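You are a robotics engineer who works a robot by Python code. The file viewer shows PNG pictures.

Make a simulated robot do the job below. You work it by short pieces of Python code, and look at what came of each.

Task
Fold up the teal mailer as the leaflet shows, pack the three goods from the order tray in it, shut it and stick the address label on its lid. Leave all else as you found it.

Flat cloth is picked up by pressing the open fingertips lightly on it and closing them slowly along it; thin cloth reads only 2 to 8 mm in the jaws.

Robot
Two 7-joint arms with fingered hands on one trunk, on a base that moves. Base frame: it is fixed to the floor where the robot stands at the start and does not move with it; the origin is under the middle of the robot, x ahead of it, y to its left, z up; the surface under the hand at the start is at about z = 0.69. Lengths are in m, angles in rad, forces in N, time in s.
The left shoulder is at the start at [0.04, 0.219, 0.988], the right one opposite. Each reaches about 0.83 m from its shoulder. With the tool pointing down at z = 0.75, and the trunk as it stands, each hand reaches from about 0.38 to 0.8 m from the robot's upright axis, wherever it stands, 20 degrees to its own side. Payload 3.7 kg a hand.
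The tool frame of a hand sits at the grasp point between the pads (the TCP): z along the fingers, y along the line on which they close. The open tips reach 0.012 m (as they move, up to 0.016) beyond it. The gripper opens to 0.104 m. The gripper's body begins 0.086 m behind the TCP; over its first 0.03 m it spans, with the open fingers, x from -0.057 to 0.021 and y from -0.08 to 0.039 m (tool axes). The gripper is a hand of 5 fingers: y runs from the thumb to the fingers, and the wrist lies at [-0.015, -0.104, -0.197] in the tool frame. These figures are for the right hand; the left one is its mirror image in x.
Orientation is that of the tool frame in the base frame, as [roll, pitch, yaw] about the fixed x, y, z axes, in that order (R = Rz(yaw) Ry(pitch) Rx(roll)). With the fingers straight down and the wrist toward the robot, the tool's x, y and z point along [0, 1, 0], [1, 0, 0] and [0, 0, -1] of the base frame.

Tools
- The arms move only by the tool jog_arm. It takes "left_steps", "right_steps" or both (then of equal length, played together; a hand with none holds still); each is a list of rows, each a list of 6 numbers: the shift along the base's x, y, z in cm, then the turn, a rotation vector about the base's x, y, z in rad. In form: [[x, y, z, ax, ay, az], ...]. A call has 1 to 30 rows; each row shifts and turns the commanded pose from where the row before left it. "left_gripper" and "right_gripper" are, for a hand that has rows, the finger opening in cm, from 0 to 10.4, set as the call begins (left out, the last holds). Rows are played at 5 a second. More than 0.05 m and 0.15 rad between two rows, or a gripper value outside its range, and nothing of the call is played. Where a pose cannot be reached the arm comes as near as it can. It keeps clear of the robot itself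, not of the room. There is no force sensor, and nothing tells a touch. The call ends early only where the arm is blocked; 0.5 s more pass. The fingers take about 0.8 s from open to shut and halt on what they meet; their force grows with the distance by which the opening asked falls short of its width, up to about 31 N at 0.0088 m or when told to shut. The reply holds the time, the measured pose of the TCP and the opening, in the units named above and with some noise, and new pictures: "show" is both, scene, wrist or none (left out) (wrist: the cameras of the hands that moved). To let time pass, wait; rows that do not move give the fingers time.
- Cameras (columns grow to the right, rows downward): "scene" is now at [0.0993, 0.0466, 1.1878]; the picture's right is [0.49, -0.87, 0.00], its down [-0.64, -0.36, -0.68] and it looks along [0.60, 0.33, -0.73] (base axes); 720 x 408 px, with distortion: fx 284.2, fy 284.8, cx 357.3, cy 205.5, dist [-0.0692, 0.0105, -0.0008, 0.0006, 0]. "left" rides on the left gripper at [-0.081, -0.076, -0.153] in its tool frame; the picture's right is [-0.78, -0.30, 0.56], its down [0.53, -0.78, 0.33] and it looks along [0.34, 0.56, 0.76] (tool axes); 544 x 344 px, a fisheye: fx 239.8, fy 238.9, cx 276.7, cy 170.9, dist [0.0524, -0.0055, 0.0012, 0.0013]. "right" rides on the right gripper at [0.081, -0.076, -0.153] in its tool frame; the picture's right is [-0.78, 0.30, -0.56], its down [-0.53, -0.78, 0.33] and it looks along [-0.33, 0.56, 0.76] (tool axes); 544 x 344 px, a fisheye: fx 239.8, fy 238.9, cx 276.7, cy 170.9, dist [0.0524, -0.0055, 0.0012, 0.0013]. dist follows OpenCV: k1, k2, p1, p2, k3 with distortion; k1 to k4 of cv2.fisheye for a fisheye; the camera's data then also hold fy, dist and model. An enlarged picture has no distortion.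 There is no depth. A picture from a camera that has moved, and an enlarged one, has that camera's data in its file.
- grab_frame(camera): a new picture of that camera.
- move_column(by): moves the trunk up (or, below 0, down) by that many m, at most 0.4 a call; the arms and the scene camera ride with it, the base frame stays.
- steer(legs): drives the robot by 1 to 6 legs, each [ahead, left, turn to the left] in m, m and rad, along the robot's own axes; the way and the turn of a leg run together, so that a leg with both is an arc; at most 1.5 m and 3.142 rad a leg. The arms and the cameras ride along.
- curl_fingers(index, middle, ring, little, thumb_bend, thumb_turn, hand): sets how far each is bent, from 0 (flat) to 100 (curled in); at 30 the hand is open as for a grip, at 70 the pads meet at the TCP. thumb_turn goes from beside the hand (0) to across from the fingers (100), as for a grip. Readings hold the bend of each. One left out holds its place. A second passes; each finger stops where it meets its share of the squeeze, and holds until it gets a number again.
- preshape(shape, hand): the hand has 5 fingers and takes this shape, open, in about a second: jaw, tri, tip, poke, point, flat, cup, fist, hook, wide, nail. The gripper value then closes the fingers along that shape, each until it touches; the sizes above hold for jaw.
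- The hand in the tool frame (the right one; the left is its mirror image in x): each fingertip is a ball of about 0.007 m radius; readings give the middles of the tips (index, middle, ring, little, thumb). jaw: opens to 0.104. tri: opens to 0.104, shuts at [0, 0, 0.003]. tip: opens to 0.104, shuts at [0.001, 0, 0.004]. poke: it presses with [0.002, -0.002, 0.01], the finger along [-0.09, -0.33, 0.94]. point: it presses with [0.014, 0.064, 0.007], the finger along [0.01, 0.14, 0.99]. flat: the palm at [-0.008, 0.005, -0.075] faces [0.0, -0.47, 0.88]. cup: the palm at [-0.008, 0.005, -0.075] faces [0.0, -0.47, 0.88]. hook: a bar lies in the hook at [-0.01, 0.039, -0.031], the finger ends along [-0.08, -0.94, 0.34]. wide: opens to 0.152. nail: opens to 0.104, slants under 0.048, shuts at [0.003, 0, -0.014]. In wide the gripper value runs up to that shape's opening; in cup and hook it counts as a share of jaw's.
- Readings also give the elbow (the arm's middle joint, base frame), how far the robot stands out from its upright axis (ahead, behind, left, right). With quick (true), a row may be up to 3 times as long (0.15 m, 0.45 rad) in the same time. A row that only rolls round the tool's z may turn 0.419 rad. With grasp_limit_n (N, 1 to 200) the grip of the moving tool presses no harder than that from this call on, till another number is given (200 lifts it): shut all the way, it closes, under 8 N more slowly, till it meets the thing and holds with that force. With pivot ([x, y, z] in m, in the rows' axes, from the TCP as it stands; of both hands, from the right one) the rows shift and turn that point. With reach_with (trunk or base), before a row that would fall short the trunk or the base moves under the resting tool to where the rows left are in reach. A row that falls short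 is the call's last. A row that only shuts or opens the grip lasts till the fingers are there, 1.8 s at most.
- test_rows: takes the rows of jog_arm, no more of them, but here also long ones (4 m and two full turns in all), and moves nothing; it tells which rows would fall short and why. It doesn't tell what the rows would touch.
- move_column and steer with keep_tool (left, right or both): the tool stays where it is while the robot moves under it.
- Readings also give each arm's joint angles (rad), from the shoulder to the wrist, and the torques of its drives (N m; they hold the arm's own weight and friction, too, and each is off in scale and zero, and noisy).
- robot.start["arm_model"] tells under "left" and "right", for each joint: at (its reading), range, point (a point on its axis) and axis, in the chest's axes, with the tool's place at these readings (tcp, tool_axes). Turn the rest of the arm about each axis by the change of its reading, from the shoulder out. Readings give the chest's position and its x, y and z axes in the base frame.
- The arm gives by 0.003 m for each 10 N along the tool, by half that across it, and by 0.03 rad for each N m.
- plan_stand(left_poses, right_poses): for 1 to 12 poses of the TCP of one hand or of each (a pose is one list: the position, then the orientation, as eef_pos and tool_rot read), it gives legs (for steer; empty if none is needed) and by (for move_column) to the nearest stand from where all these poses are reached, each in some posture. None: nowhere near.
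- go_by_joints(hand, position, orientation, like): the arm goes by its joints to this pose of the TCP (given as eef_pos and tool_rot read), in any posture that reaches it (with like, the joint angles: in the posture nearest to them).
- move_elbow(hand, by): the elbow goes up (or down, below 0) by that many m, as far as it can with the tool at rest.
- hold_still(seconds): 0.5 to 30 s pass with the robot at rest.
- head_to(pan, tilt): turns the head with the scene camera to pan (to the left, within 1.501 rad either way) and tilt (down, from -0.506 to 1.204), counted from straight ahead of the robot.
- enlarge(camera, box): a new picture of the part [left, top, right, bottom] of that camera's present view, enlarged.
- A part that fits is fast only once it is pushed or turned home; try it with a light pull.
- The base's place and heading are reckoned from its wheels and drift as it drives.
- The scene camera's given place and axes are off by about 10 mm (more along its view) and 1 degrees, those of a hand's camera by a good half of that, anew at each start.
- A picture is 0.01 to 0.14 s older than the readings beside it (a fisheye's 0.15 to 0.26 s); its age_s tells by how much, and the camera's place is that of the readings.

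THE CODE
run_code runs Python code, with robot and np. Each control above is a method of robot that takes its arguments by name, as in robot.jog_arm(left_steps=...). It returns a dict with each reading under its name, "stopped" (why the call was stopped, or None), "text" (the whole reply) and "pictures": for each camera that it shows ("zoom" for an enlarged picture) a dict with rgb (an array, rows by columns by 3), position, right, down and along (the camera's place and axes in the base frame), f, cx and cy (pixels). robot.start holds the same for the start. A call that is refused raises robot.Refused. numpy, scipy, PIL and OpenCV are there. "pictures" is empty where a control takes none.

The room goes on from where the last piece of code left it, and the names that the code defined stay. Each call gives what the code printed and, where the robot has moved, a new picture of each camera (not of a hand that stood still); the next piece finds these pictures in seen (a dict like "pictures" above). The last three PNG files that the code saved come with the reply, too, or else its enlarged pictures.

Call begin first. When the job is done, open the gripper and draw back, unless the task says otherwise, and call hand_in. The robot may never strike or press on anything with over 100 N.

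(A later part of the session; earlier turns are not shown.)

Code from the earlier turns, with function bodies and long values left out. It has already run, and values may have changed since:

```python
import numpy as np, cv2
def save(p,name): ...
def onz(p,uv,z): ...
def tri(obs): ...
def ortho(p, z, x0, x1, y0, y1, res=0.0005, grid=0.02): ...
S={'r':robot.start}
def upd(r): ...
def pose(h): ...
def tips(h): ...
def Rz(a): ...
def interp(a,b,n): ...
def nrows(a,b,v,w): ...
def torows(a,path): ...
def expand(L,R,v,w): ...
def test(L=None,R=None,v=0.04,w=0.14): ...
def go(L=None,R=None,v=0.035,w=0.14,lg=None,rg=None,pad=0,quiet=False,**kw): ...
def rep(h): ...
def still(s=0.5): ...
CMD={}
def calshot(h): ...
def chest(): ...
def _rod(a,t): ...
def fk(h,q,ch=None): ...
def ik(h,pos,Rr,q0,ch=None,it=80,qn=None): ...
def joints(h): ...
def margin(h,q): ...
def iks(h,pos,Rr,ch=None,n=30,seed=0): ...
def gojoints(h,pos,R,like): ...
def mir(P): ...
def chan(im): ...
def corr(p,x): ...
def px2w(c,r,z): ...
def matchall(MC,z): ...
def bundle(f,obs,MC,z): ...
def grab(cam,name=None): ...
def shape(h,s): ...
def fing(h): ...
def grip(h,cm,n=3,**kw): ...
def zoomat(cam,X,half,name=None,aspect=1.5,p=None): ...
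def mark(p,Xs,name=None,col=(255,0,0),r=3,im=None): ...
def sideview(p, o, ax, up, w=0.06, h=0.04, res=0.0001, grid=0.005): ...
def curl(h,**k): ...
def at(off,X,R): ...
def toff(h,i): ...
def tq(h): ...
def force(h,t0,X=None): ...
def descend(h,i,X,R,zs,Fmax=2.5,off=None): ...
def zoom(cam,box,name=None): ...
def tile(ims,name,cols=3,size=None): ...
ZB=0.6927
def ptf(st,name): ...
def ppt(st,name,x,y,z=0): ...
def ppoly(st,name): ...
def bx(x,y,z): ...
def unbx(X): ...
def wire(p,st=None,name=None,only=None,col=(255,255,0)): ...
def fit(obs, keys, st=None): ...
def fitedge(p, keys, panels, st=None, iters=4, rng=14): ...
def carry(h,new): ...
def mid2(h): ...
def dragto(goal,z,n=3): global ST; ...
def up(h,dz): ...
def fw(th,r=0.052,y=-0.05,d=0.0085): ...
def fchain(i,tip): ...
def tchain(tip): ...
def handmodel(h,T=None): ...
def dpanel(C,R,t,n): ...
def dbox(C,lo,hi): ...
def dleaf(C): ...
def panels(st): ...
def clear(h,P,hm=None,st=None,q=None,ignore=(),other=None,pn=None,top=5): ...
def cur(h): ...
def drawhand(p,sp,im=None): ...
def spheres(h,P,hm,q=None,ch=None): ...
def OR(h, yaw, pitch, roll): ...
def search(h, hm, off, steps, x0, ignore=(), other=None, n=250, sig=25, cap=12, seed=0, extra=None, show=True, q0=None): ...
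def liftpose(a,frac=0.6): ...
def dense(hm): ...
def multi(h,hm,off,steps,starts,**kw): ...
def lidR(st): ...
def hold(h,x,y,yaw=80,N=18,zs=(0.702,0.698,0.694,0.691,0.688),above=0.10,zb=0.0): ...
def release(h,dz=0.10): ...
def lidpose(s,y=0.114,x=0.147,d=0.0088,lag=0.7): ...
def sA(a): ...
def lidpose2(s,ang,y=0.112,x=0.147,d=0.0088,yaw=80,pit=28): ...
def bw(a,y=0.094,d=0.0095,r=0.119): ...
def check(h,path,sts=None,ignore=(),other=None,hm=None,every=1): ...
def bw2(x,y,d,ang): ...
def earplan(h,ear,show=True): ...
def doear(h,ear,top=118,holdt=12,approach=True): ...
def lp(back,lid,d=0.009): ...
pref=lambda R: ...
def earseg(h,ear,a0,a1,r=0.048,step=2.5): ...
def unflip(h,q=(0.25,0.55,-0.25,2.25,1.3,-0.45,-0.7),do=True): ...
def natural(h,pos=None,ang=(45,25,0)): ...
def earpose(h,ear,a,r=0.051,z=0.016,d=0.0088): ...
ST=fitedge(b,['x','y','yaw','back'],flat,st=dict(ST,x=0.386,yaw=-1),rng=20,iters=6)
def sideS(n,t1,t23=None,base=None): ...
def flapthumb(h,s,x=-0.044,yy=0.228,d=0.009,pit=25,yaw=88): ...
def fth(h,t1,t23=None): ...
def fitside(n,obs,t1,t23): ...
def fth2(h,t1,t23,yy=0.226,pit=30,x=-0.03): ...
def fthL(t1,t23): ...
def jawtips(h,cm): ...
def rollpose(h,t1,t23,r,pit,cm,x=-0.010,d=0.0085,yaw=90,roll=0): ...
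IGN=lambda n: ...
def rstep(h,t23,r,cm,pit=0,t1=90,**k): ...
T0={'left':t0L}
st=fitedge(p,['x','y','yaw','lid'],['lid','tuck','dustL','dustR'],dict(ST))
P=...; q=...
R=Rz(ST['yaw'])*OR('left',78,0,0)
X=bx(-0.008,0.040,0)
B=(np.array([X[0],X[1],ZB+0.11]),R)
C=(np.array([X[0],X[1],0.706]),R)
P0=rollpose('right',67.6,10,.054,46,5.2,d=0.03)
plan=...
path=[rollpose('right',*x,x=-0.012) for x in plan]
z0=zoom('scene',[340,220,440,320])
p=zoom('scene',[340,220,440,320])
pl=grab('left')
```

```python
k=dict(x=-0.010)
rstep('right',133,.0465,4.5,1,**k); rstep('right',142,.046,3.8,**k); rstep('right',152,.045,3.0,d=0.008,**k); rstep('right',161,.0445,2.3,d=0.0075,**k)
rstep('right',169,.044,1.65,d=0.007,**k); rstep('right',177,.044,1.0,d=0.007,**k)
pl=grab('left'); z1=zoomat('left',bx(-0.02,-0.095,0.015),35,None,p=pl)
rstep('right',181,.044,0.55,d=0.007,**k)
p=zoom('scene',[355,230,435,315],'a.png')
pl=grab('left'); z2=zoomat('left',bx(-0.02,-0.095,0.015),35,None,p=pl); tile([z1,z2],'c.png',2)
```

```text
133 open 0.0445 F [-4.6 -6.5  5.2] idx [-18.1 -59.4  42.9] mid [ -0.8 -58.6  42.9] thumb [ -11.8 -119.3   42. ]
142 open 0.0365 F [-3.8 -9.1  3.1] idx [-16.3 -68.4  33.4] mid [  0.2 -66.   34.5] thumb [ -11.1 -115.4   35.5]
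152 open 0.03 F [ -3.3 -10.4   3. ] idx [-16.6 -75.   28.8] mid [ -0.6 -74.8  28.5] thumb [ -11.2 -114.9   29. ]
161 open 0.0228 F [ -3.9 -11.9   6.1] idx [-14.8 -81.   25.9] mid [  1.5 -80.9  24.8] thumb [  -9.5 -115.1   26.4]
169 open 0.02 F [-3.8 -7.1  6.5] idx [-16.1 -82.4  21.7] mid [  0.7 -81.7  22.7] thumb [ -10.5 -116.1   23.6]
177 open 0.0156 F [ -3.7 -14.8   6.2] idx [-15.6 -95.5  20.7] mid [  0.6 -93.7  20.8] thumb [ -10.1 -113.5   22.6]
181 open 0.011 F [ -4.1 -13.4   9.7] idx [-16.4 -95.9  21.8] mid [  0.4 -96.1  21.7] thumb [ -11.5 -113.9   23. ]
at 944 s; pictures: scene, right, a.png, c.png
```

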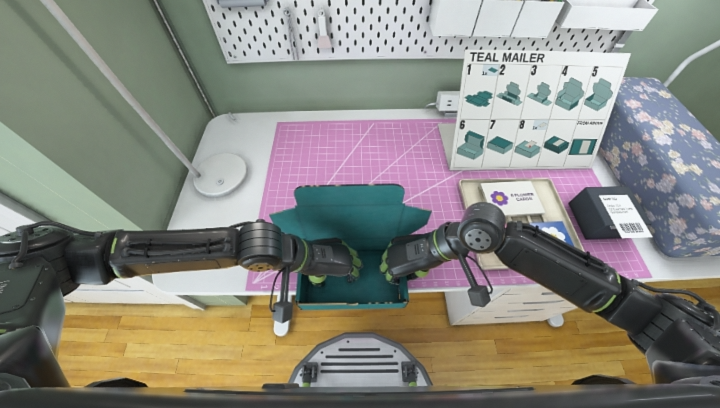

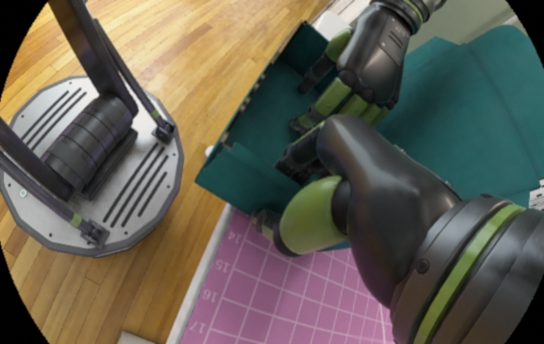

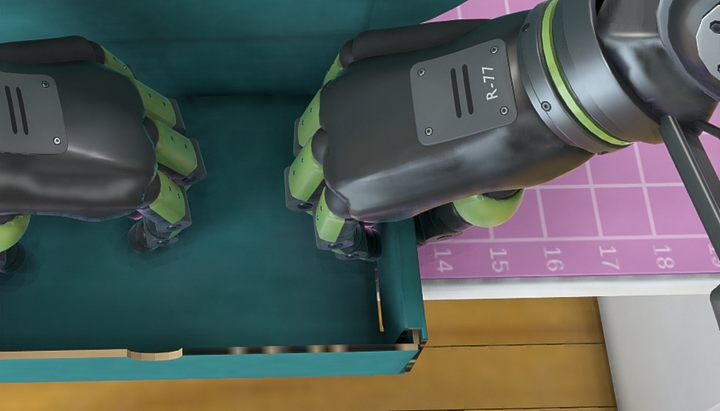

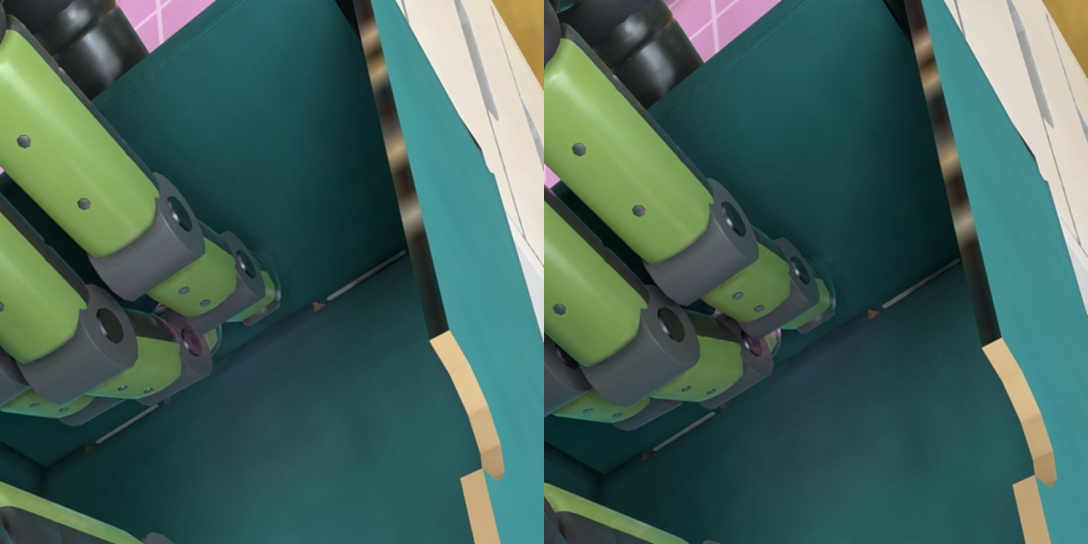

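```python
still(8); grip('right',2.0); grip('right',4.0)
pl=grab('left'); z2=zoomat('left',bx(-0.02,-0.095,0.015),35,'c.png',p=pl)
go(R=up('right',0.10),v=0.015); go(R=(CMD['right'][0]+[0,-0.09,0.03],CMD['right'][1]))
release('left',0.12); go(L=(CMD['left'][0]+[0,0.15,0.03],CMD['left'][1]))
ST.update(sideR=90,stripR=90,inR=90,feR=90,beR=90)
p=zoom('scene',[265,175,440,320],'a.png')
st=fitedge(p,['x','y','yaw','lid'],['lid','tuck','dustL','dustR'],dict(ST))
wire(p,st,'b.png')
```

```text
right jaw open 0.0188 bend [67.0, 69.0, 66.0, 66.0, 63.0, 100.0] tips [[0.0064, 0.013, 0.003], [-0.0099, 0.0103, 0.001], [-0.0265, 0.0144, -0.0009], [-0.0418, 0.0149, -0.012], [0.0006, -0.0139, 0.0024]]
right jaw open 0.0407 bend [55.0, 55.0, 55.0, 55.0, 54.0, 100.0] tips [[0.0057, 0.0266, 0.0038], [-0.0109, 0.0274, 0.0038], [-0.0279, 0.0272, 0.0001], [-0.0421, 0.0301, -0.0127], [0.0003, -0.0281, 0.0027]]
right pos [ 0.3729 -0.0928  0.817 ] err mm [3.7 1.5 0.9] rot err [-0.002 -0.002 -0.004] open 0.0407
right pos [ 0.3719 -0.1829  0.8456] err mm [ 2.7  1.4 -0.5] rot err [ 0.004 -0.001  0.001] open 0.0407
left pos [0.3697 0.1998 0.8417] err mm [-1.5 -1.  -1. ] rot err [-0.003 -0.002  0.002] open 0.0465
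{'x': 0.38, 'y': 0.011, 'yaw': 1.0, 'lid': -1.3} n 98 med px 0.47
at 962 s; pictures: scene, right, left, c.png, a.png, b.png
```

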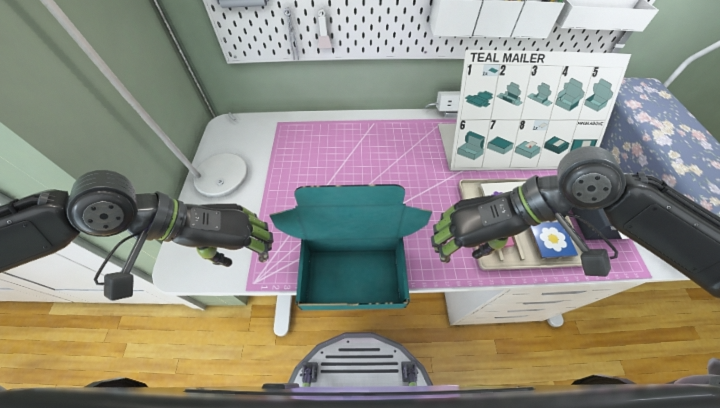

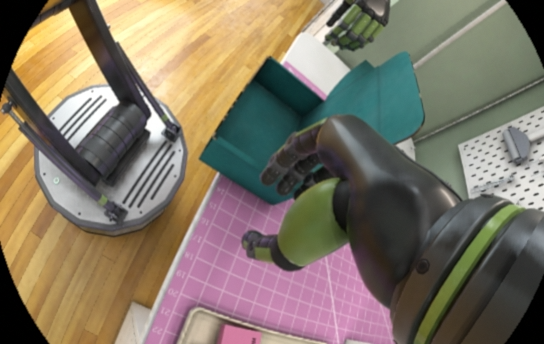

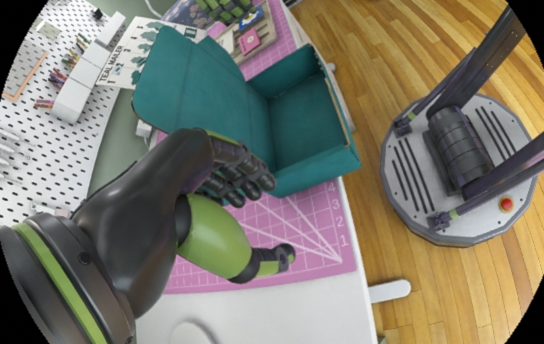

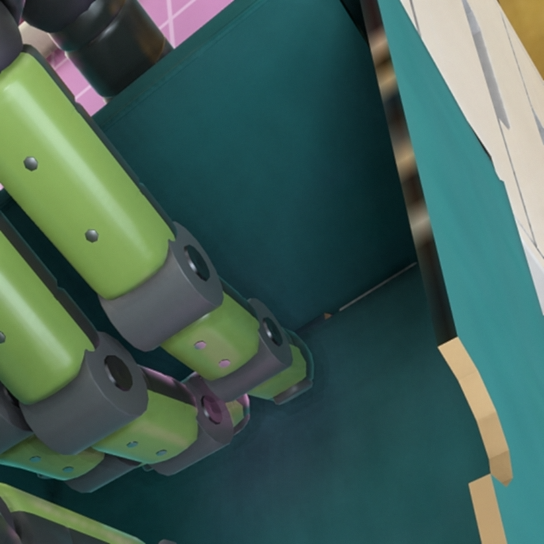

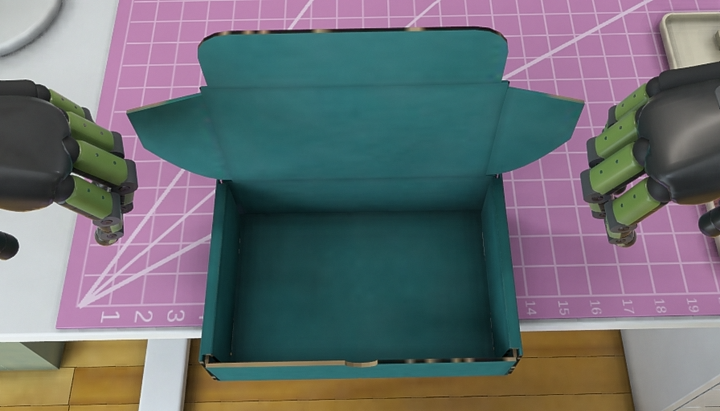

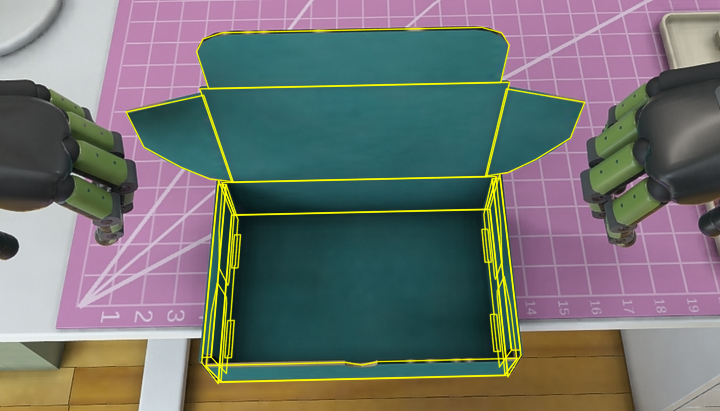

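```python
ST.update(st)
def wallgrip(h,z=0.040,x=-0.012): 
    sg=1 if h=='left' else -1; return (bx(x,sg*0.1055,z),Rz(ST['yaw'])*OR(h,90,0,0))
for h in ('left','right'): check(h,[wallgrip(h,0.10),wallgrip(h,0.07),wallgrip(h)])
go(L=wallgrip('left',0.10),R=wallgrip('right',0.10),lg=4.0,rg=4.0); go(L=wallgrip('left'),R=wallgrip('right'),v=0.015)
upd(robot.jog_arm(left_steps=[[0]*6]*4,right_steps=[[0]*6]*4,left_gripper=0,right_gripper=0,grasp_limit_n=10)); fing('left'); fing('right')
new=dict(ST,x=0.49,y=0.005,yaw=0.0); L1=carry('left',new); R1=carry('right',new); u=np.array([0,0,0.008])
print(test(L=[up('left',0.008),(L1[0]+u,L1[1]),L1],R=[up('right',0.008),(R1[0]+u,R1[1]),R1])[:300])
go(L=[up('left',0.008),(L1[0]+u,L1[1])],R=[up('right',0.008),(R1[0]+u,R1[1])],v=0.008)
go(L=L1,R=R1,v=0.004)
p=zoom('scene',[265,130,440,290],'a.png')
```

```text
0 [(23.9, 'palm', 'lid'), (24.5, 'palm', 'dustL'), (24.9, 'palm', 'tuck')] 0.0 mg 0.25 j4 2.27
1 [(17.3, 'middletip', 'inL'), (17.3, 'middletip', 'stripL'), (20.7, 'thumbtip', 'sideL')] 0.0 mg 0.3 j4 2.21
2 [(17.2, 'middletip', 'inL'), (20.5, 'thumbtip', 'sideL'), (20.7, 'palm', 'dustL')] 0.0 mg 0.37 j4 2.14
0 [(23.9, 'palm', 'lid'), (24.5, 'palm', 'dustR'), (24.9, 'palm', 'tuck')] 0.0 mg 0.27 j4 2.24
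1 [(14.2, 'indextip', 'inR'), (14.2, 'indextip', 'stripR'), (17.8, 'thumbtip', 'sideR')] 0.0 mg 0.33 j4 2.19
2 [(14.1, 'indextip', 'inR'), (17.6, 'indextip', 'feR'), (17.6, 'thumbtip', 'sideR')] 0.0 mg 0.39 j4 2.12
left pos [0.367  0.1147 0.7925] err mm [ 0.7 -1.6 -0.2] rot err [-0.001 -0.002  0.006] open 0.0379
right pos [ 0.3727 -0.0922  0.7948] err mm [2.9 2.5 2.1] rot err [-0.002 -0.001 -0.003] open 0.0407
left pos [0.3688 0.1143 0.7322] err mm [ 2.6 -1.9 -0.5] rot err [ 0.002 -0.002  0.006] open 0.0379
right pos [ 0.3729 -0.0913  0.7336] err mm [3.1 3.4 0.9] rot err [-0.003 -0.001 -0.   ] open 0.0407
left jaw open 0.0016 bend [69.0, 70.0, 70.0, 70.0, 67.0, 100.0] tips [[-0.0054, 0.0063, 0.0055], [0.0107, 0.0082, 0.004], [0.0284, 0.007, 0.0014], [0.0429, 0.0059, -0.0117], [0.0002, -0.013, 0.0028]]
right jaw open 0.005 bend [70.0, 70.0, 70.0, 71.0, 66.0, 100.0] tips [[0.0062, 0.007, 0.0026], [-0.0116, 0.0065, 0.0041], [-0.0281, 0.0071, -0.0002], [-0.0426, 0.0055, -0.0124], [0.0003, -0.0131, 0.0032]]
every row is in reach
left fingertips at the last pose, as now bent (base frame): [[0.367, 0.761, 0.728], [0.384, 0.763, 0.729], [0.4, 0.767, 0.732], [0.415, 0.771, 0.745], [0.369, 0.782, 0.729]]
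right fingertips at the last pose, as now bent (base frame): [[0.401, 0.571, 0.73], [0.419, 0.574, 0.729
left pos [0.4795 0.1069 0.7394] err mm [ 1.5 -3.6 -1.3] rot err [-0.003  0.006 -0.006] open 0.0005
right pos [ 0.4808 -0.0978  0.7402] err mm [ 2.8  2.7 -0.5] rot err [-0.001  0.003  0.009] open 0.0042
left pos [0.4807 0.1074 0.7322] err mm [ 2.7 -3.1 -0.5] rot err [-0.001  0.005 -0.006] open 0.0005
right pos [ 0.4808 -0.098   0.7341] err mm [2.8 2.5 1.4] rot err [-0.002  0.001  0.009] open 0.0044
at 972 s; pictures: scene, right, left, a.png
```

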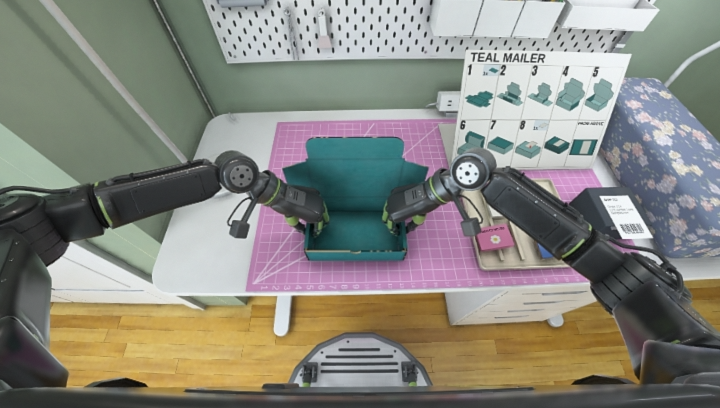

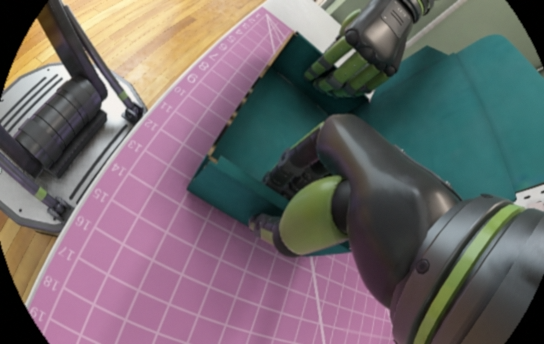

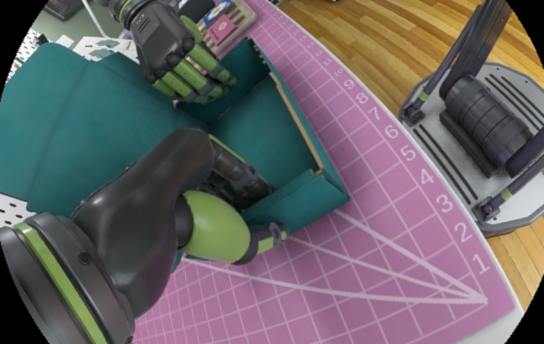

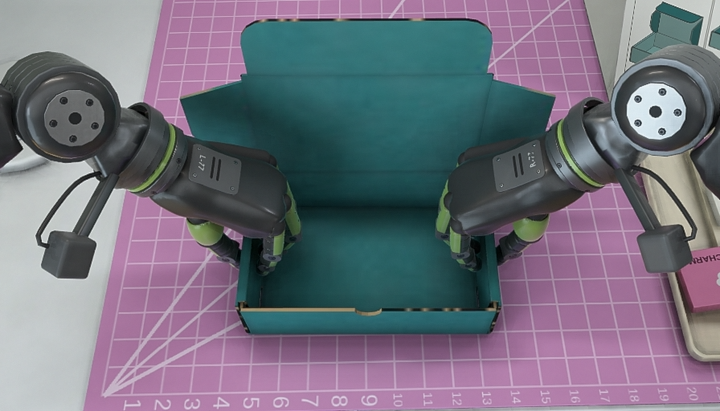

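```python
upd(robot.jog_arm(left_steps=[[0]*6]*4,right_steps=[[0]*6]*4,left_gripper=4,right_gripper=4,grasp_limit_n=200))
ST.update(new)
go(L=wallgrip('left',0.10),R=wallgrip('right',0.10),v=0.02)
go(L=(np.array([0.42,0.24,0.86]),OR('left',75,10,0)),R=(np.array([0.36,-0.20,0.88]),OR('right',70,10,0)))
p=zoom('scene',[265,130,440,290])
st=fitedge(p,['x','y','yaw','lid'],['lid','tuck','dustL','dustR','front'],dict(ST)); ST.update(st)
wire(p,st,'a.png')
zoom('scene',[445,45,635,175],'b.png')
pt=zoom('scene',[452,172,597,275],'c.png')
```

```text
left pos [0.4807 0.1075 0.7938] err mm [ 2.7 -3.   1.1] rot err [-0.001  0.004  0.002] open 0.0397
right pos [ 0.4797 -0.1011  0.792 ] err mm [ 1.7 -0.6 -0.7] rot err [-0.003 -0.002 -0.   ] open 0.039
left pos [0.4234 0.2391 0.8621] err mm [ 3.4 -0.9  2.1] rot err [-0.003 -0.001 -0.004] open 0.0397
right pos [ 0.3645 -0.1996  0.88  ] err mm [4.5 0.4 0. ] rot err [0.002 0.    0.001] open 0.039
{'x': 0.489, 'y': 0.0037, 'yaw': -0.1, 'lid': -1.4} n 155 med px 0.47
at 977 s; pictures: scene, right, left, a.png, b.png, c.png
```

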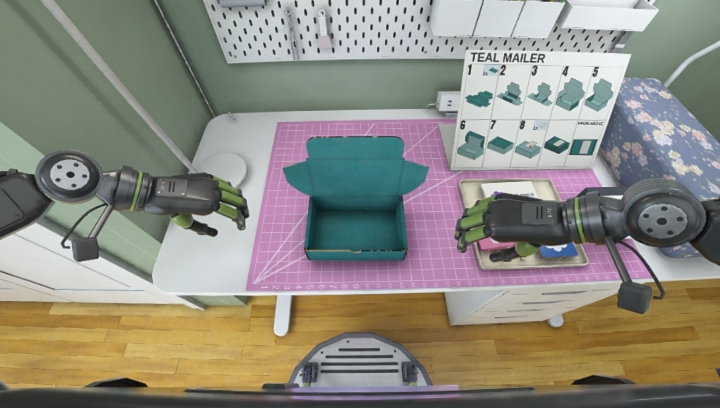

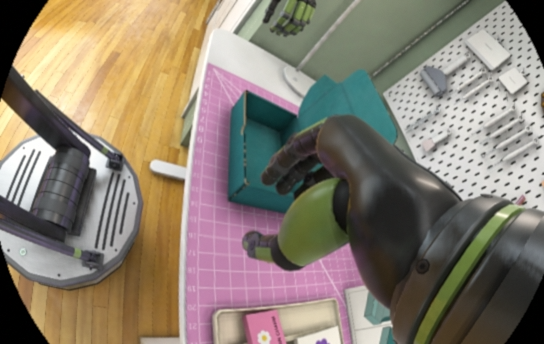

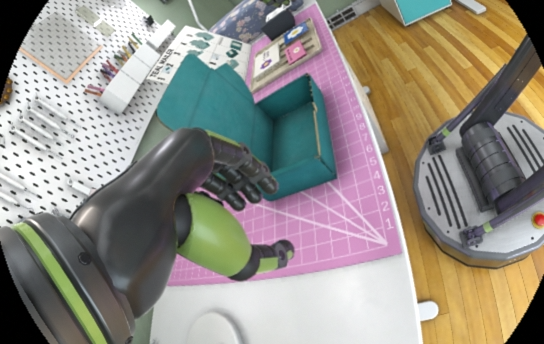

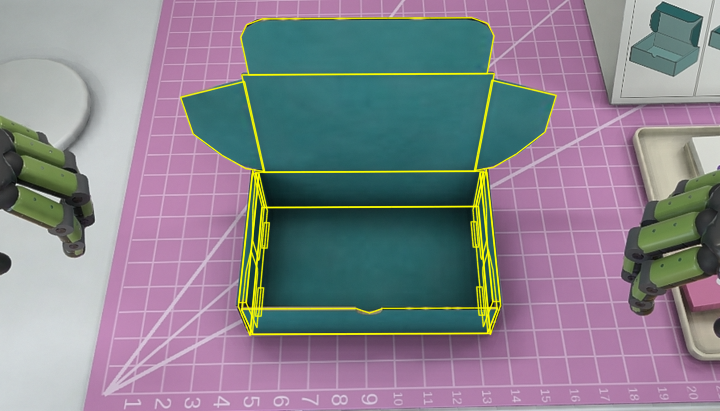

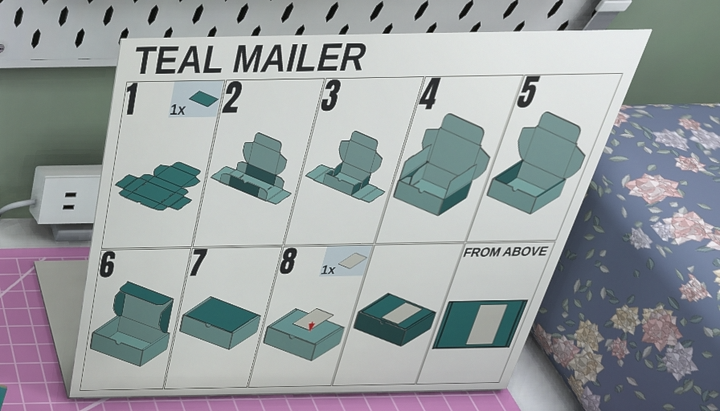

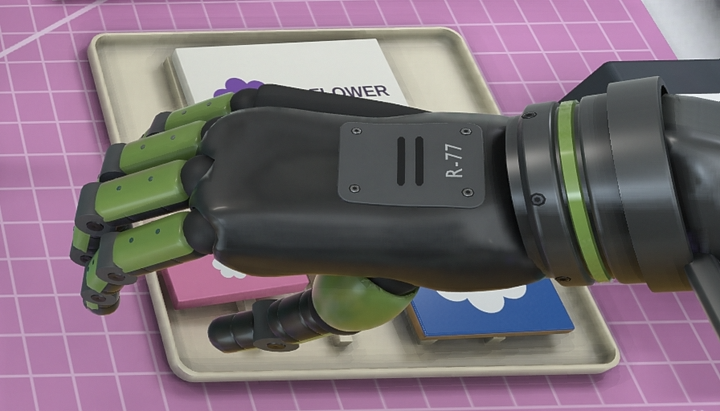

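```python
P1=(np.array([0.36,-0.47,0.84]),OR('right',20,15,0))
print(test(R=P1)[:200]); go(R=[(np.array([0.36,-0.33,0.88]),OR('right',45,15,0)),P1])
ps=zoom('scene',[452,172,597,275],'a.png')
pr=grab('right'); v1=zoomat('right',[0.50,-0.40,0.705],75,'b.png',p=pr,aspect=1.3)
P2=(np.array([0.36,-0.50,0.775]),OR('right',10,50,0))
check('right',[P2]); go(R=P2)
pr=grab('right'); v2=zoomat('right',[0.48,-0.39,0.705],60,'c.png',p=pr,aspect=1.5)
print(v1['position'],v2['position'])
```

```text
every row is in reach
right fingertips at the last pose, as now bent (base frame): [[0.377, 0.199, 0.843], [0.386, 0.184, 0.843], [0.394, 0.169, 0.847], [0.4, 0.155, 0.86], [0.334, 0.167, 0.83]]
right pos [ 0.3616 -0.467   0.8384] err mm [ 1.6  3.  -1.6] rot err [ 0.004 -0.007 -0.004] open 0.039
0 [(51.8, 'thumbtip', 'table'), (55.7, 'thumbtip', 'tray'), (63.3, 'thumbtip', 'goods')] 0.015 mg 0.03 j4 1.61
right pos [ 0.3613 -0.5018  0.7745] err mm [ 1.3 -1.8 -0.5] rot err [ 0.001 -0.006 -0.002] open 0.039
[ 0.2262 -0.4392  0.9681] [ 0.1822 -0.4596  0.8131]
at 981 s; pictures: scene, right, a.png, b.png, c.png
```

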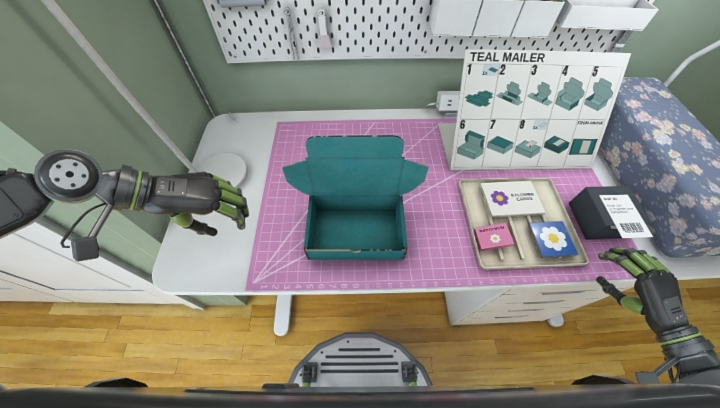

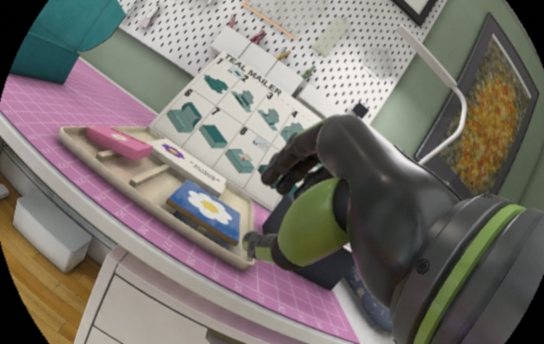

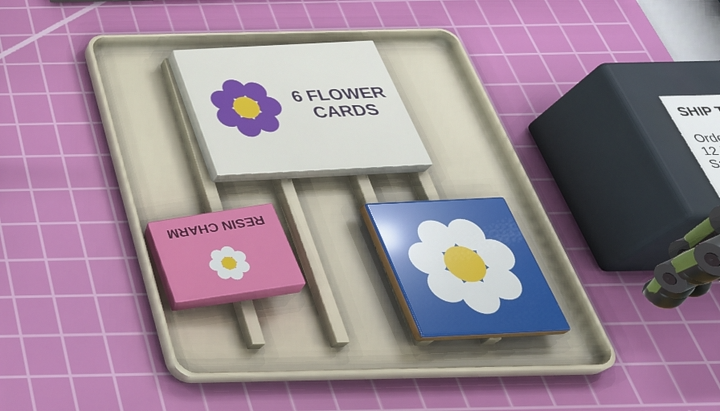

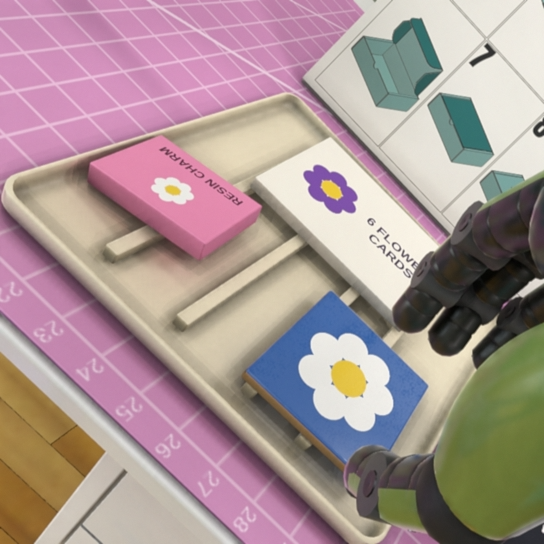

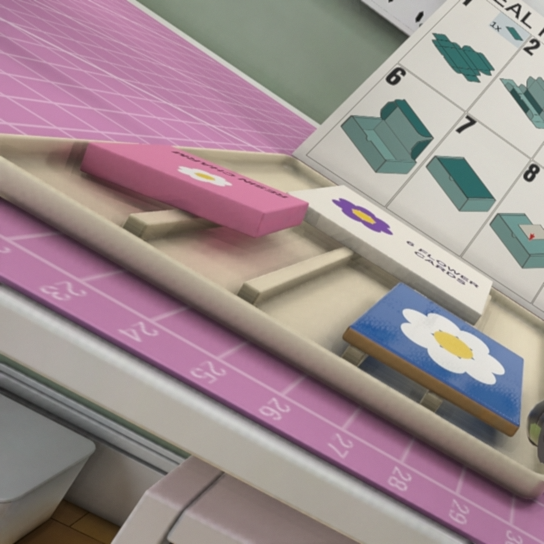

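```python
G={'pinkFL':[(ps,(172,303)),(v1,(89,165)),(v2,(87,144))],'pinkFR':[(ps,(305,284)),(v1,(203,247)),(v2,(262,210))],'pinkBR':[(ps,(271,203)),(v1,(262,207)),(v2,(308,204))],'pinkBL':[(ps,(149,222)),(v1,(165,136))],
'pinkFRb':[(v1,(200,261)),(v2,(256,236)),(ps,(301,291))],
'coFL':[(ps,(421,338)),(v1,(245,372)),(v2,(349,327))],'coFR':[(ps,(570,330)),(v2,(520,427))],'coBL':[(ps,(365,204)),(v1,(331,291)),(v2,(400,282))],'coBR':[(ps,(503,197)),(v1,(429,386)),(v2,(524,359))],'coFLb':[(v2,(343,338)),(v1,(243,380))],
'caFL':[(ps,(216,176)),(v1,(256,177))],'caFR':[(ps,(432,165)),(v2,(489,291))],'caBL':[(ps,(174,50)),(v1,(329,138)),(v2,(340,185))],'caBR':[(ps,(374,40)),(v2,(493,281))],'caFRb':[(ps,(424,172)),(v2,(476,321))],
'rail2top':[(ps,(339,342)),(v1,(181,318)),(v2,(250,289))],'rail1top':[(ps,(256,344)),(v1,(108,248)),(v2,(135,220))]}
GX={}
for k,o in G.items():
    X,e=tri(o); GX[k]=X; print(k,X,np.round(np.array(e)*1000,1))
d=lambda a,b:round(float(np.linalg.norm(GX[a]-GX[b]))*1000,1)
print(d('pinkFL','pinkFR'),d('pinkFR','pinkBR'),d('pinkFR','pinkFRb'),'|',d('coFL','coFR'),d('coFL','coBL'),d('coBL','coBR'),d('coFL','coFLb'),'|',d('caFL','caFR'),d('caBL','caBR'),d('caFL','caBL'),d('caFR','caBR'),d('caFR','caFRb'))
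```

```text
pinkFL [ 0.4408 -0.2848  0.7078] [2.4 1.5 3.8]
pinkFR [ 0.4444 -0.3583  0.7235] [2.  1.7 2.9]
pinkBR [ 0.5    -0.3546  0.7227] [2.2 0.9 3.1]
pinkBL [ 0.4945 -0.2815  0.7084] [1. 1.]
pinkFRb [ 0.4456 -0.3614  0.7116] [1.2 2.8 1.8]
coFL [ 0.4161 -0.4235  0.7103] [2.1 0.7 2.7]
coFR [ 0.4202 -0.5123  0.7107] [2.3 2.3]
coBL [ 0.5044 -0.4199  0.7118] [2.3 0.9 3. ]
coBR [ 0.5085 -0.5084  0.7118] [2.6 0.5 2.9]
coFLb [ 0.4125 -0.426   0.7084] [0.5 0.5]
caFL [ 0.5255 -0.3303  0.7118] [1.2 1.2]
caFR [ 0.5242 -0.4636  0.7298] [6.7 6.7]
caBL [ 0.6228 -0.327   0.7148] [1.7 1.7 3.1]
caBR [ 0.6301 -0.4668  0.7166] [3.4 3.4]
caFRb [ 0.5304 -0.47    0.7085] [4.2 4.2]
rail2top [ 0.418  -0.3804  0.7012] [2.1 1.1 3.2]
rail1top [ 0.4164 -0.33    0.702 ] [1.6 1.8 3.3]
75.2 55.7 12.4 | 88.9 88.3 88.6 4.8 | 134.5 140.0 97.3 106.7 23.0
at 981 s; pictures: none, as the robot has not moved
```

```python
Rg=OR('right',92.5,0,0)
go(R=[(np.array([0.38,-0.47,0.85]),OR('right',20,25,0)),(np.array([0.52,-0.40,0.85]),OR('right',60,5,0)),(np.array([0.574,-0.399,0.80]),Rg)])
print(joints('right'))
shape('right','wide'); grip('right',15.2)
hmW=dense(handmodel('right'))
ps=zoom('scene',[452,150,597,260],'a.png')
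pr=grab('right'); v3=zoomat('right',[0.578,-0.399,0.715],110,'b.png',p=pr,aspect=1.3)
```

```text
right pos [ 0.5742 -0.3964  0.7998] err mm [ 0.2  2.6 -0.2] rot err [ 0.001 -0.003  0.002] open 0.039
[ 1.335  0.939 -1.653  0.887  2.29  -1.391 -1.834]
right wide open 0.1509 bend [15.0, 18.0, 17.0, 6.0, 0.0, 100.0] tips [[0.0062, 0.0817, -0.0141], [-0.011, 0.0806, -0.012], [-0.027, 0.0774, -0.0133], [-0.0459, 0.0735, -0.0314], [-0.0017, -0.0833, -0.0138]]
right wide open 0.1519 bend [14.0, 16.0, 13.0, 0.0, 0.0, 100.0] tips [[0.0059, 0.0828, -0.0136], [-0.0108, 0.0831, -0.0124], [-0.0278, 0.0832, -0.0165], [-0.0446, 0.0772, -0.0371], [-0.0007, -0.0827, -0.0162]]
at 987 s; pictures: scene, right, a.png, b.png
```

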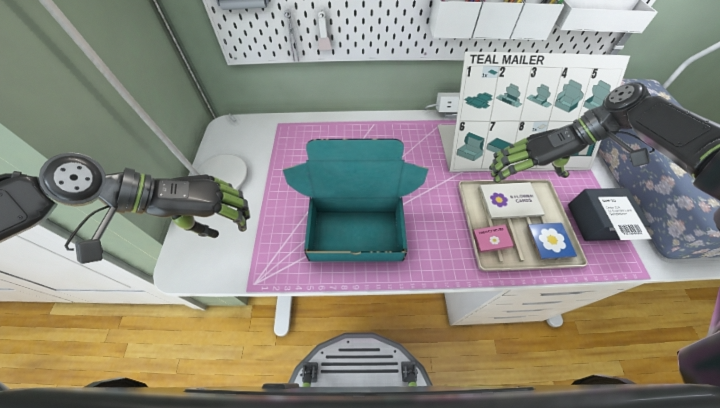

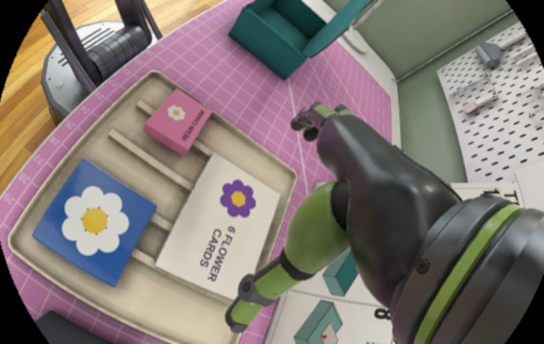

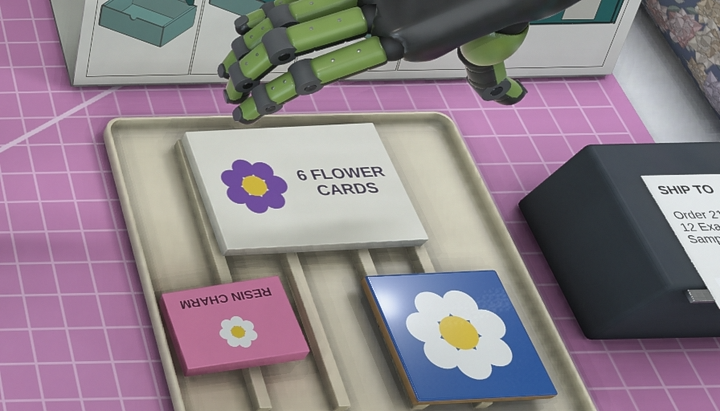

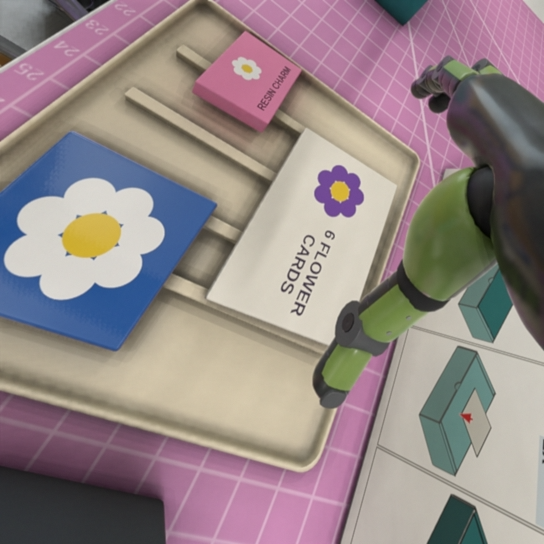

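```python
G={'pinkFL':[(v1,(89,165)),(v2,(87,144)),(v3,(245,31))],'pinkFR':[(v1,(203,247)),(v2,(262,210)),(v3,(194,82))],'pinkBR':[(v1,(262,207)),(v2,(308,204)),(v3,(265,119))],'pinkBL':[(v1,(165,136)),(v3,(301,69))],
'coFL':[(v1,(245,372)),(v2,(349,327)),(v3,(71,131))],'coBL':[(v1,(331,291)),(v2,(400,282)),(v3,(217,205))],'coBR':[(v1,(429,386)),(v2,(524,359)),(v3,(117,350))],
'caFL':[(v1,(256,177)),(v3,(305,128))],'caFR':[(v2,(489,300)),(v3,(208,297))],'caBL':[(v1,(329,138)),(v2,(340,185)),(v3,(396,186))],'rail2top':[(v1,(181,318)),(v2,(250,289)),(v3,(129,92))]}
for k,o in G.items():
    X,e=tri(o); GX[k]=X; print(k,X,np.round(np.array(e)*1000,1))
for z in (0.712,0.715): print(z,onz(v3,[(305,128),(396,186),(208,297)],z).round(4).tolist(), onz(ps,[(226,249),(186,131),(428,239),(373,123)],z).round(4).tolist())
print(chest()[0])
save(ortho(v3,0.714,0.50,0.66,-0.50,-0.30,res=0.0003,grid=0.01),'a.png')
```

```text
pinkFL [ 0.4396 -0.2868  0.7101] [2.3 2.3 0.9]
pinkFR [ 0.4444 -0.3594  0.7243] [2.2 1.9 1.1]
pinkBR [ 0.4965 -0.3558  0.726 ] [1.1 2.5 1.8]
pinkBL [ 0.4935 -0.2827  0.7107] [0.2 0.2]
coFL [ 0.4162 -0.424   0.7113] [1.5 1.7 0.8]
coBL [ 0.5048 -0.4207  0.7126] [2.  1.8 0.7]
coBR [ 0.5081 -0.5087  0.713 ] [1.2 2.  1.3]
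caFL [ 0.5251 -0.3318  0.7131] [0.7 0.7]
caFR [ 0.5314 -0.4713  0.7277] [0.8 0.8]
caBL [ 0.6219 -0.3286  0.7157] [2.6 1.8 1.1]
rail2top [ 0.417  -0.3817  0.703 ] [2.1 1.8 0.3]
0.712 [[0.5251, -0.3318, 0.712], [0.6244, -0.3271, 0.712], [0.5331, -0.47, 0.712]] [[0.525, -0.3296, 0.712], [0.6247, -0.3263, 0.712], [0.5318, -0.4692, 0.712], [0.6308, -0.4652, 0.712]]
0.715 [[0.5249, -0.3337, 0.715], [0.6229, -0.329, 0.715], [0.5328, -0.4701, 0.715]] [[0.5232, -0.3279, 0.715], [0.6225, -0.3247, 0.715], [0.53, -0.4669, 0.715], [0.6285, -0.4628, 0.715]]
[ 0.0779 -0.0009  1.1309]
at 987 s; pictures: a.png
```

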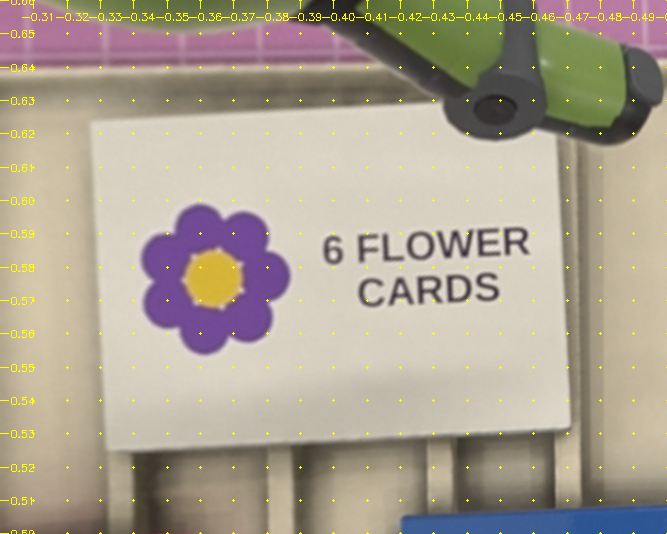

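```python
grip('right',13.7); still(); TW=np.array(S['r']['right_fingertips']); print(TW)
pr=grab('right'); za=zoomat('right',tips('right')[4],50,None,p=pr,aspect=1)
zb=zoom('scene',[478,115,588,190])
grip('right',15.2); still(); print(np.array(S['r']['right_fingertips']))
tile([za,zb],'a.png',2)
```

```text
right wide open 0.1363 bend [20.0, 21.0, 18.0, 9.0, 0.0, 100.0] tips [[0.0064, 0.0755, -0.0077], [-0.0111, 0.0747, -0.0069], [-0.0268, 0.0763, -0.0109], [-0.0444, 0.0709, -0.0317], [0.0, -0.0758, -0.0074]]
[[ 0.0064  0.0755 -0.0077]
 [-0.0108  0.0758 -0.0072]
 [-0.0268  0.0763 -0.0109]
 [-0.0444  0.0709 -0.0317]
 [ 0.     -0.0758 -0.0074]]
right wide open 0.1518 bend [15.0, 16.0, 13.0, 0.0, 0.0, 100.0] tips [[0.0063, 0.0818, -0.0149], [-0.0113, 0.082, -0.0125], [-0.0281, 0.084, -0.0167], [-0.0455, 0.0785, -0.0374], [-0.0001, -0.0833, -0.0147]]
[[ 0.0063  0.0818 -0.0149]
 [-0.0113  0.082  -0.0125]
 [-0.0281  0.084  -0.0167]
 [-0.0455  0.0785 -0.0374]
 [-0.0001 -0.0833 -0.0147]]
at 991 s; pictures: scene, a.png
```

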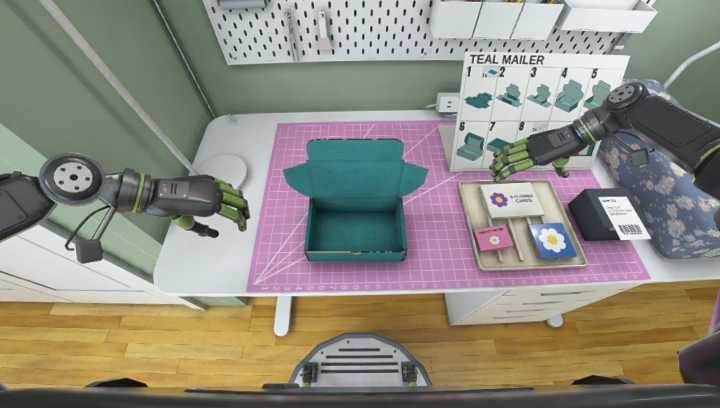

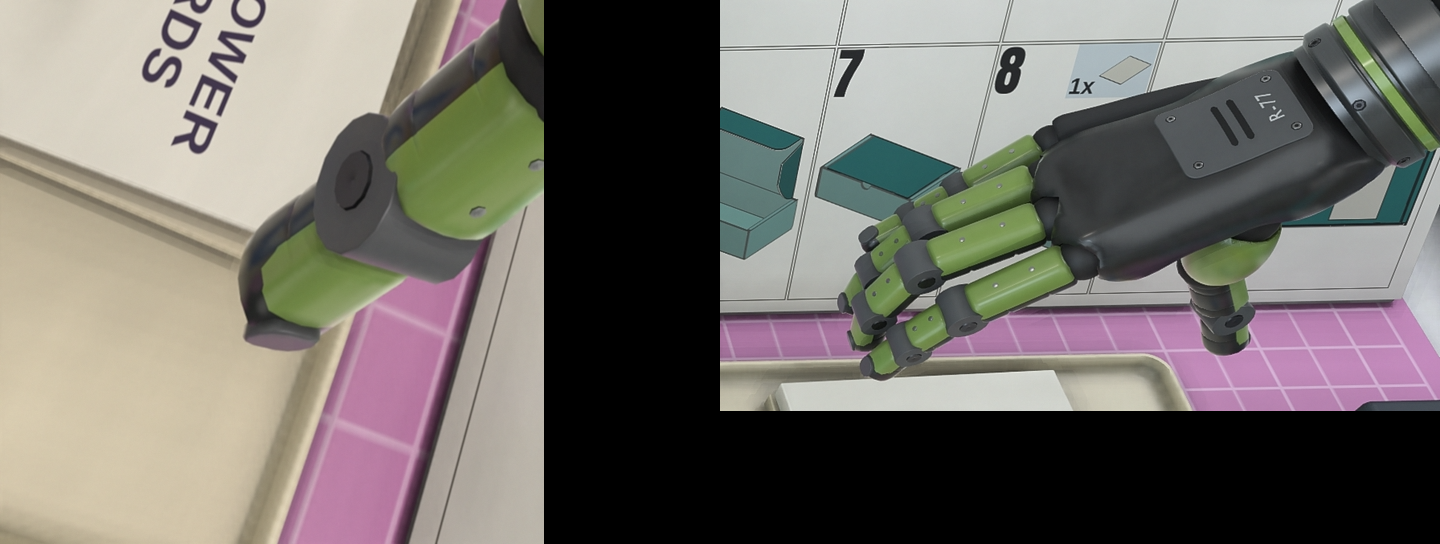

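```python
def exact(h,P,v=0.01,n=1,tol=0.0012):
    K=h[0].upper(); go(**{K:P},v=v,quiet=True,pad=1)
    for k in range(n):
        e=pose(h)[0]-P[0]
        if np.linalg.norm(e)<tol: break
        go(**{K:(CMD[h][0]-e,P[1])},v=v,quiet=True,pad=1)
    print(h,'at',pose(h)[0],'err',np.round((pose(h)[0]-P[0])*1000,1))
CA=np.array([0.5775,-0.399]); Rg=OR('right',92.7,0,0); cg=CA+[-0.004,0]
exact('right',(np.r_[cg,0.725],Rg),v=0.02); off=CMD['right'][0]-pose('right')[0]; still(); T0['right']=tq('right')
go(R=(np.r_[cg,0.699]+[off[0],off[1],0],Rg),v=0.006); print(tips('right'),force('right',T0['right']))
pr=grab('right'); za=zoomat('right',tips('right')[4],45,None,p=pr,aspect=1)
zb=zoom('scene',[470,165,565,230]); tile([za,zb],'a.png',2)
```

```text
right at [ 0.5739 -0.3982  0.7237] err [ 0.4  0.8 -1.3]
right pos [ 0.5738 -0.3982  0.6993] err mm [1.6 2.3 0.3] rot err [-0.001 -0.002 -0.003] open 0.1519
[[ 0.5639 -0.3167  0.7141]
 [ 0.5814 -0.3158  0.7117]
 [ 0.5981 -0.313   0.7159]
 [ 0.6157 -0.3177  0.7367]
 [ 0.5782 -0.482   0.7144]] [ 0.4753 -0.1821  1.3427]
at 994 s; pictures: scene, right, a.png
```

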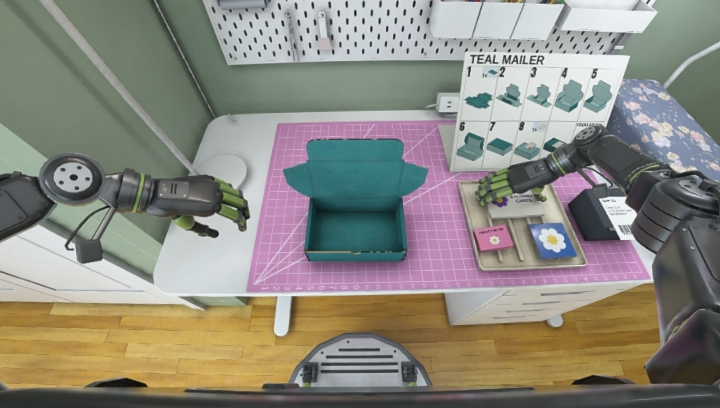

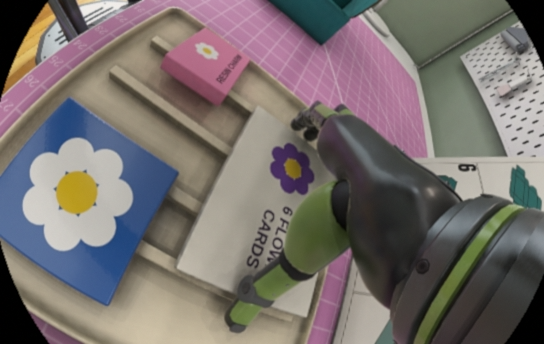

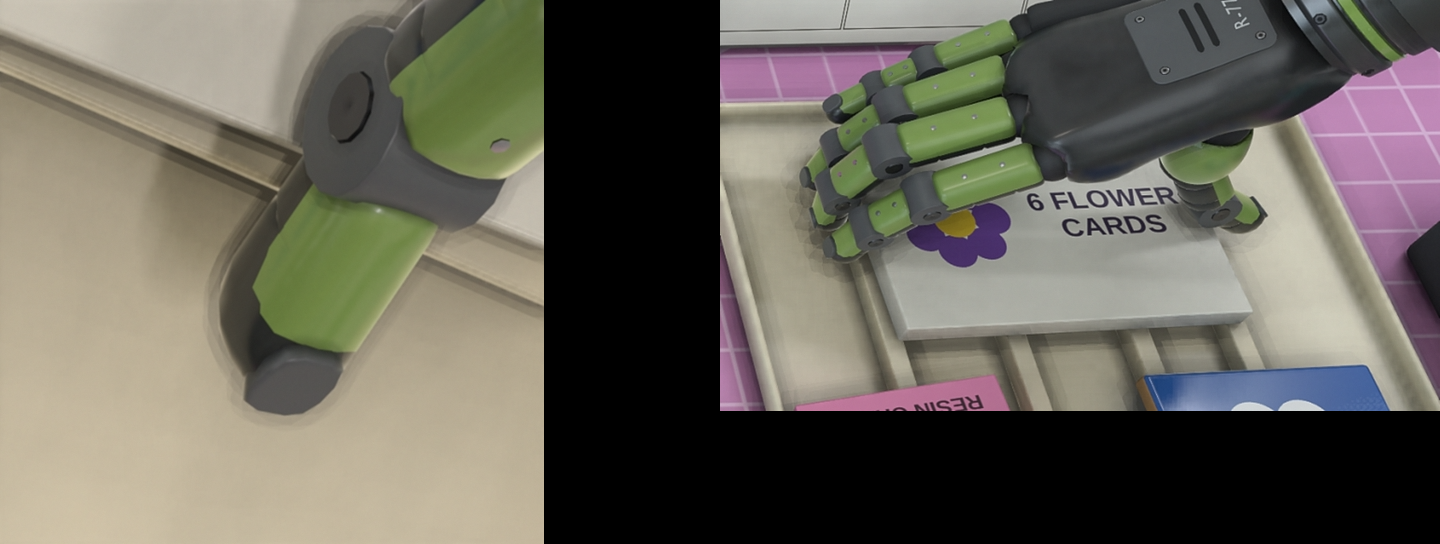

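```python
go(R=up('right',0.0015),rg=14.4,pad=2,quiet=True); print(tips('right')[[0,1,4]])
go(R=up('right',0.001),rg=12.5,pad=5,grasp_limit_n=12,quiet=True); fing('right'); print(tips('right')[[0,1,2,4]],force('right',T0['right']))
pr=grab('right'); za=zoomat('right',tips('right')[4],45,None,p=pr,aspect=1)
go(R=up('right',0.008),v=0.004,quiet=True); fing('right')
zb=zoom('scene',[470,165,565,230]); pr=grab('right'); zc=zoomat('right',tips('right')[4],45,None,p=pr,aspect=1); tile([za,zc],'a.png',2); save(zb,'b.png')
```

```text
[[ 0.5641 -0.321   0.7117]
 [ 0.5814 -0.3191  0.71  ]
 [ 0.5766 -0.4787  0.7122]]
right wide open 0.1443 bend [18.0, 19.0, 18.0, 12.0, 0.0, 100.0] tips [[0.0053, 0.0782, -0.0111], [-0.0111, 0.0777, -0.0099], [-0.0284, 0.0764, -0.0112], [-0.0435, 0.0705, -0.0299], [0.0009, -0.0788, -0.0103]]
[[ 0.5641 -0.3204  0.7121]
 [ 0.5805 -0.3202  0.7109]
 [ 0.5978 -0.3207  0.7122]
 [ 0.5755 -0.4771  0.7115]] [0.2633 0.4046 0.8948]
right wide open 0.1431 bend [20.0, 19.0, 19.0, 12.0, 0.0, 100.0] tips [[0.0062, 0.0764, -0.0102], [-0.0111, 0.0777, -0.0099], [-0.0279, 0.0744, -0.0112], [-0.0435, 0.0705, -0.0299], [0.0005, -0.076, -0.0083]]
at 998 s; pictures: scene, right, a.png, b.png
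```

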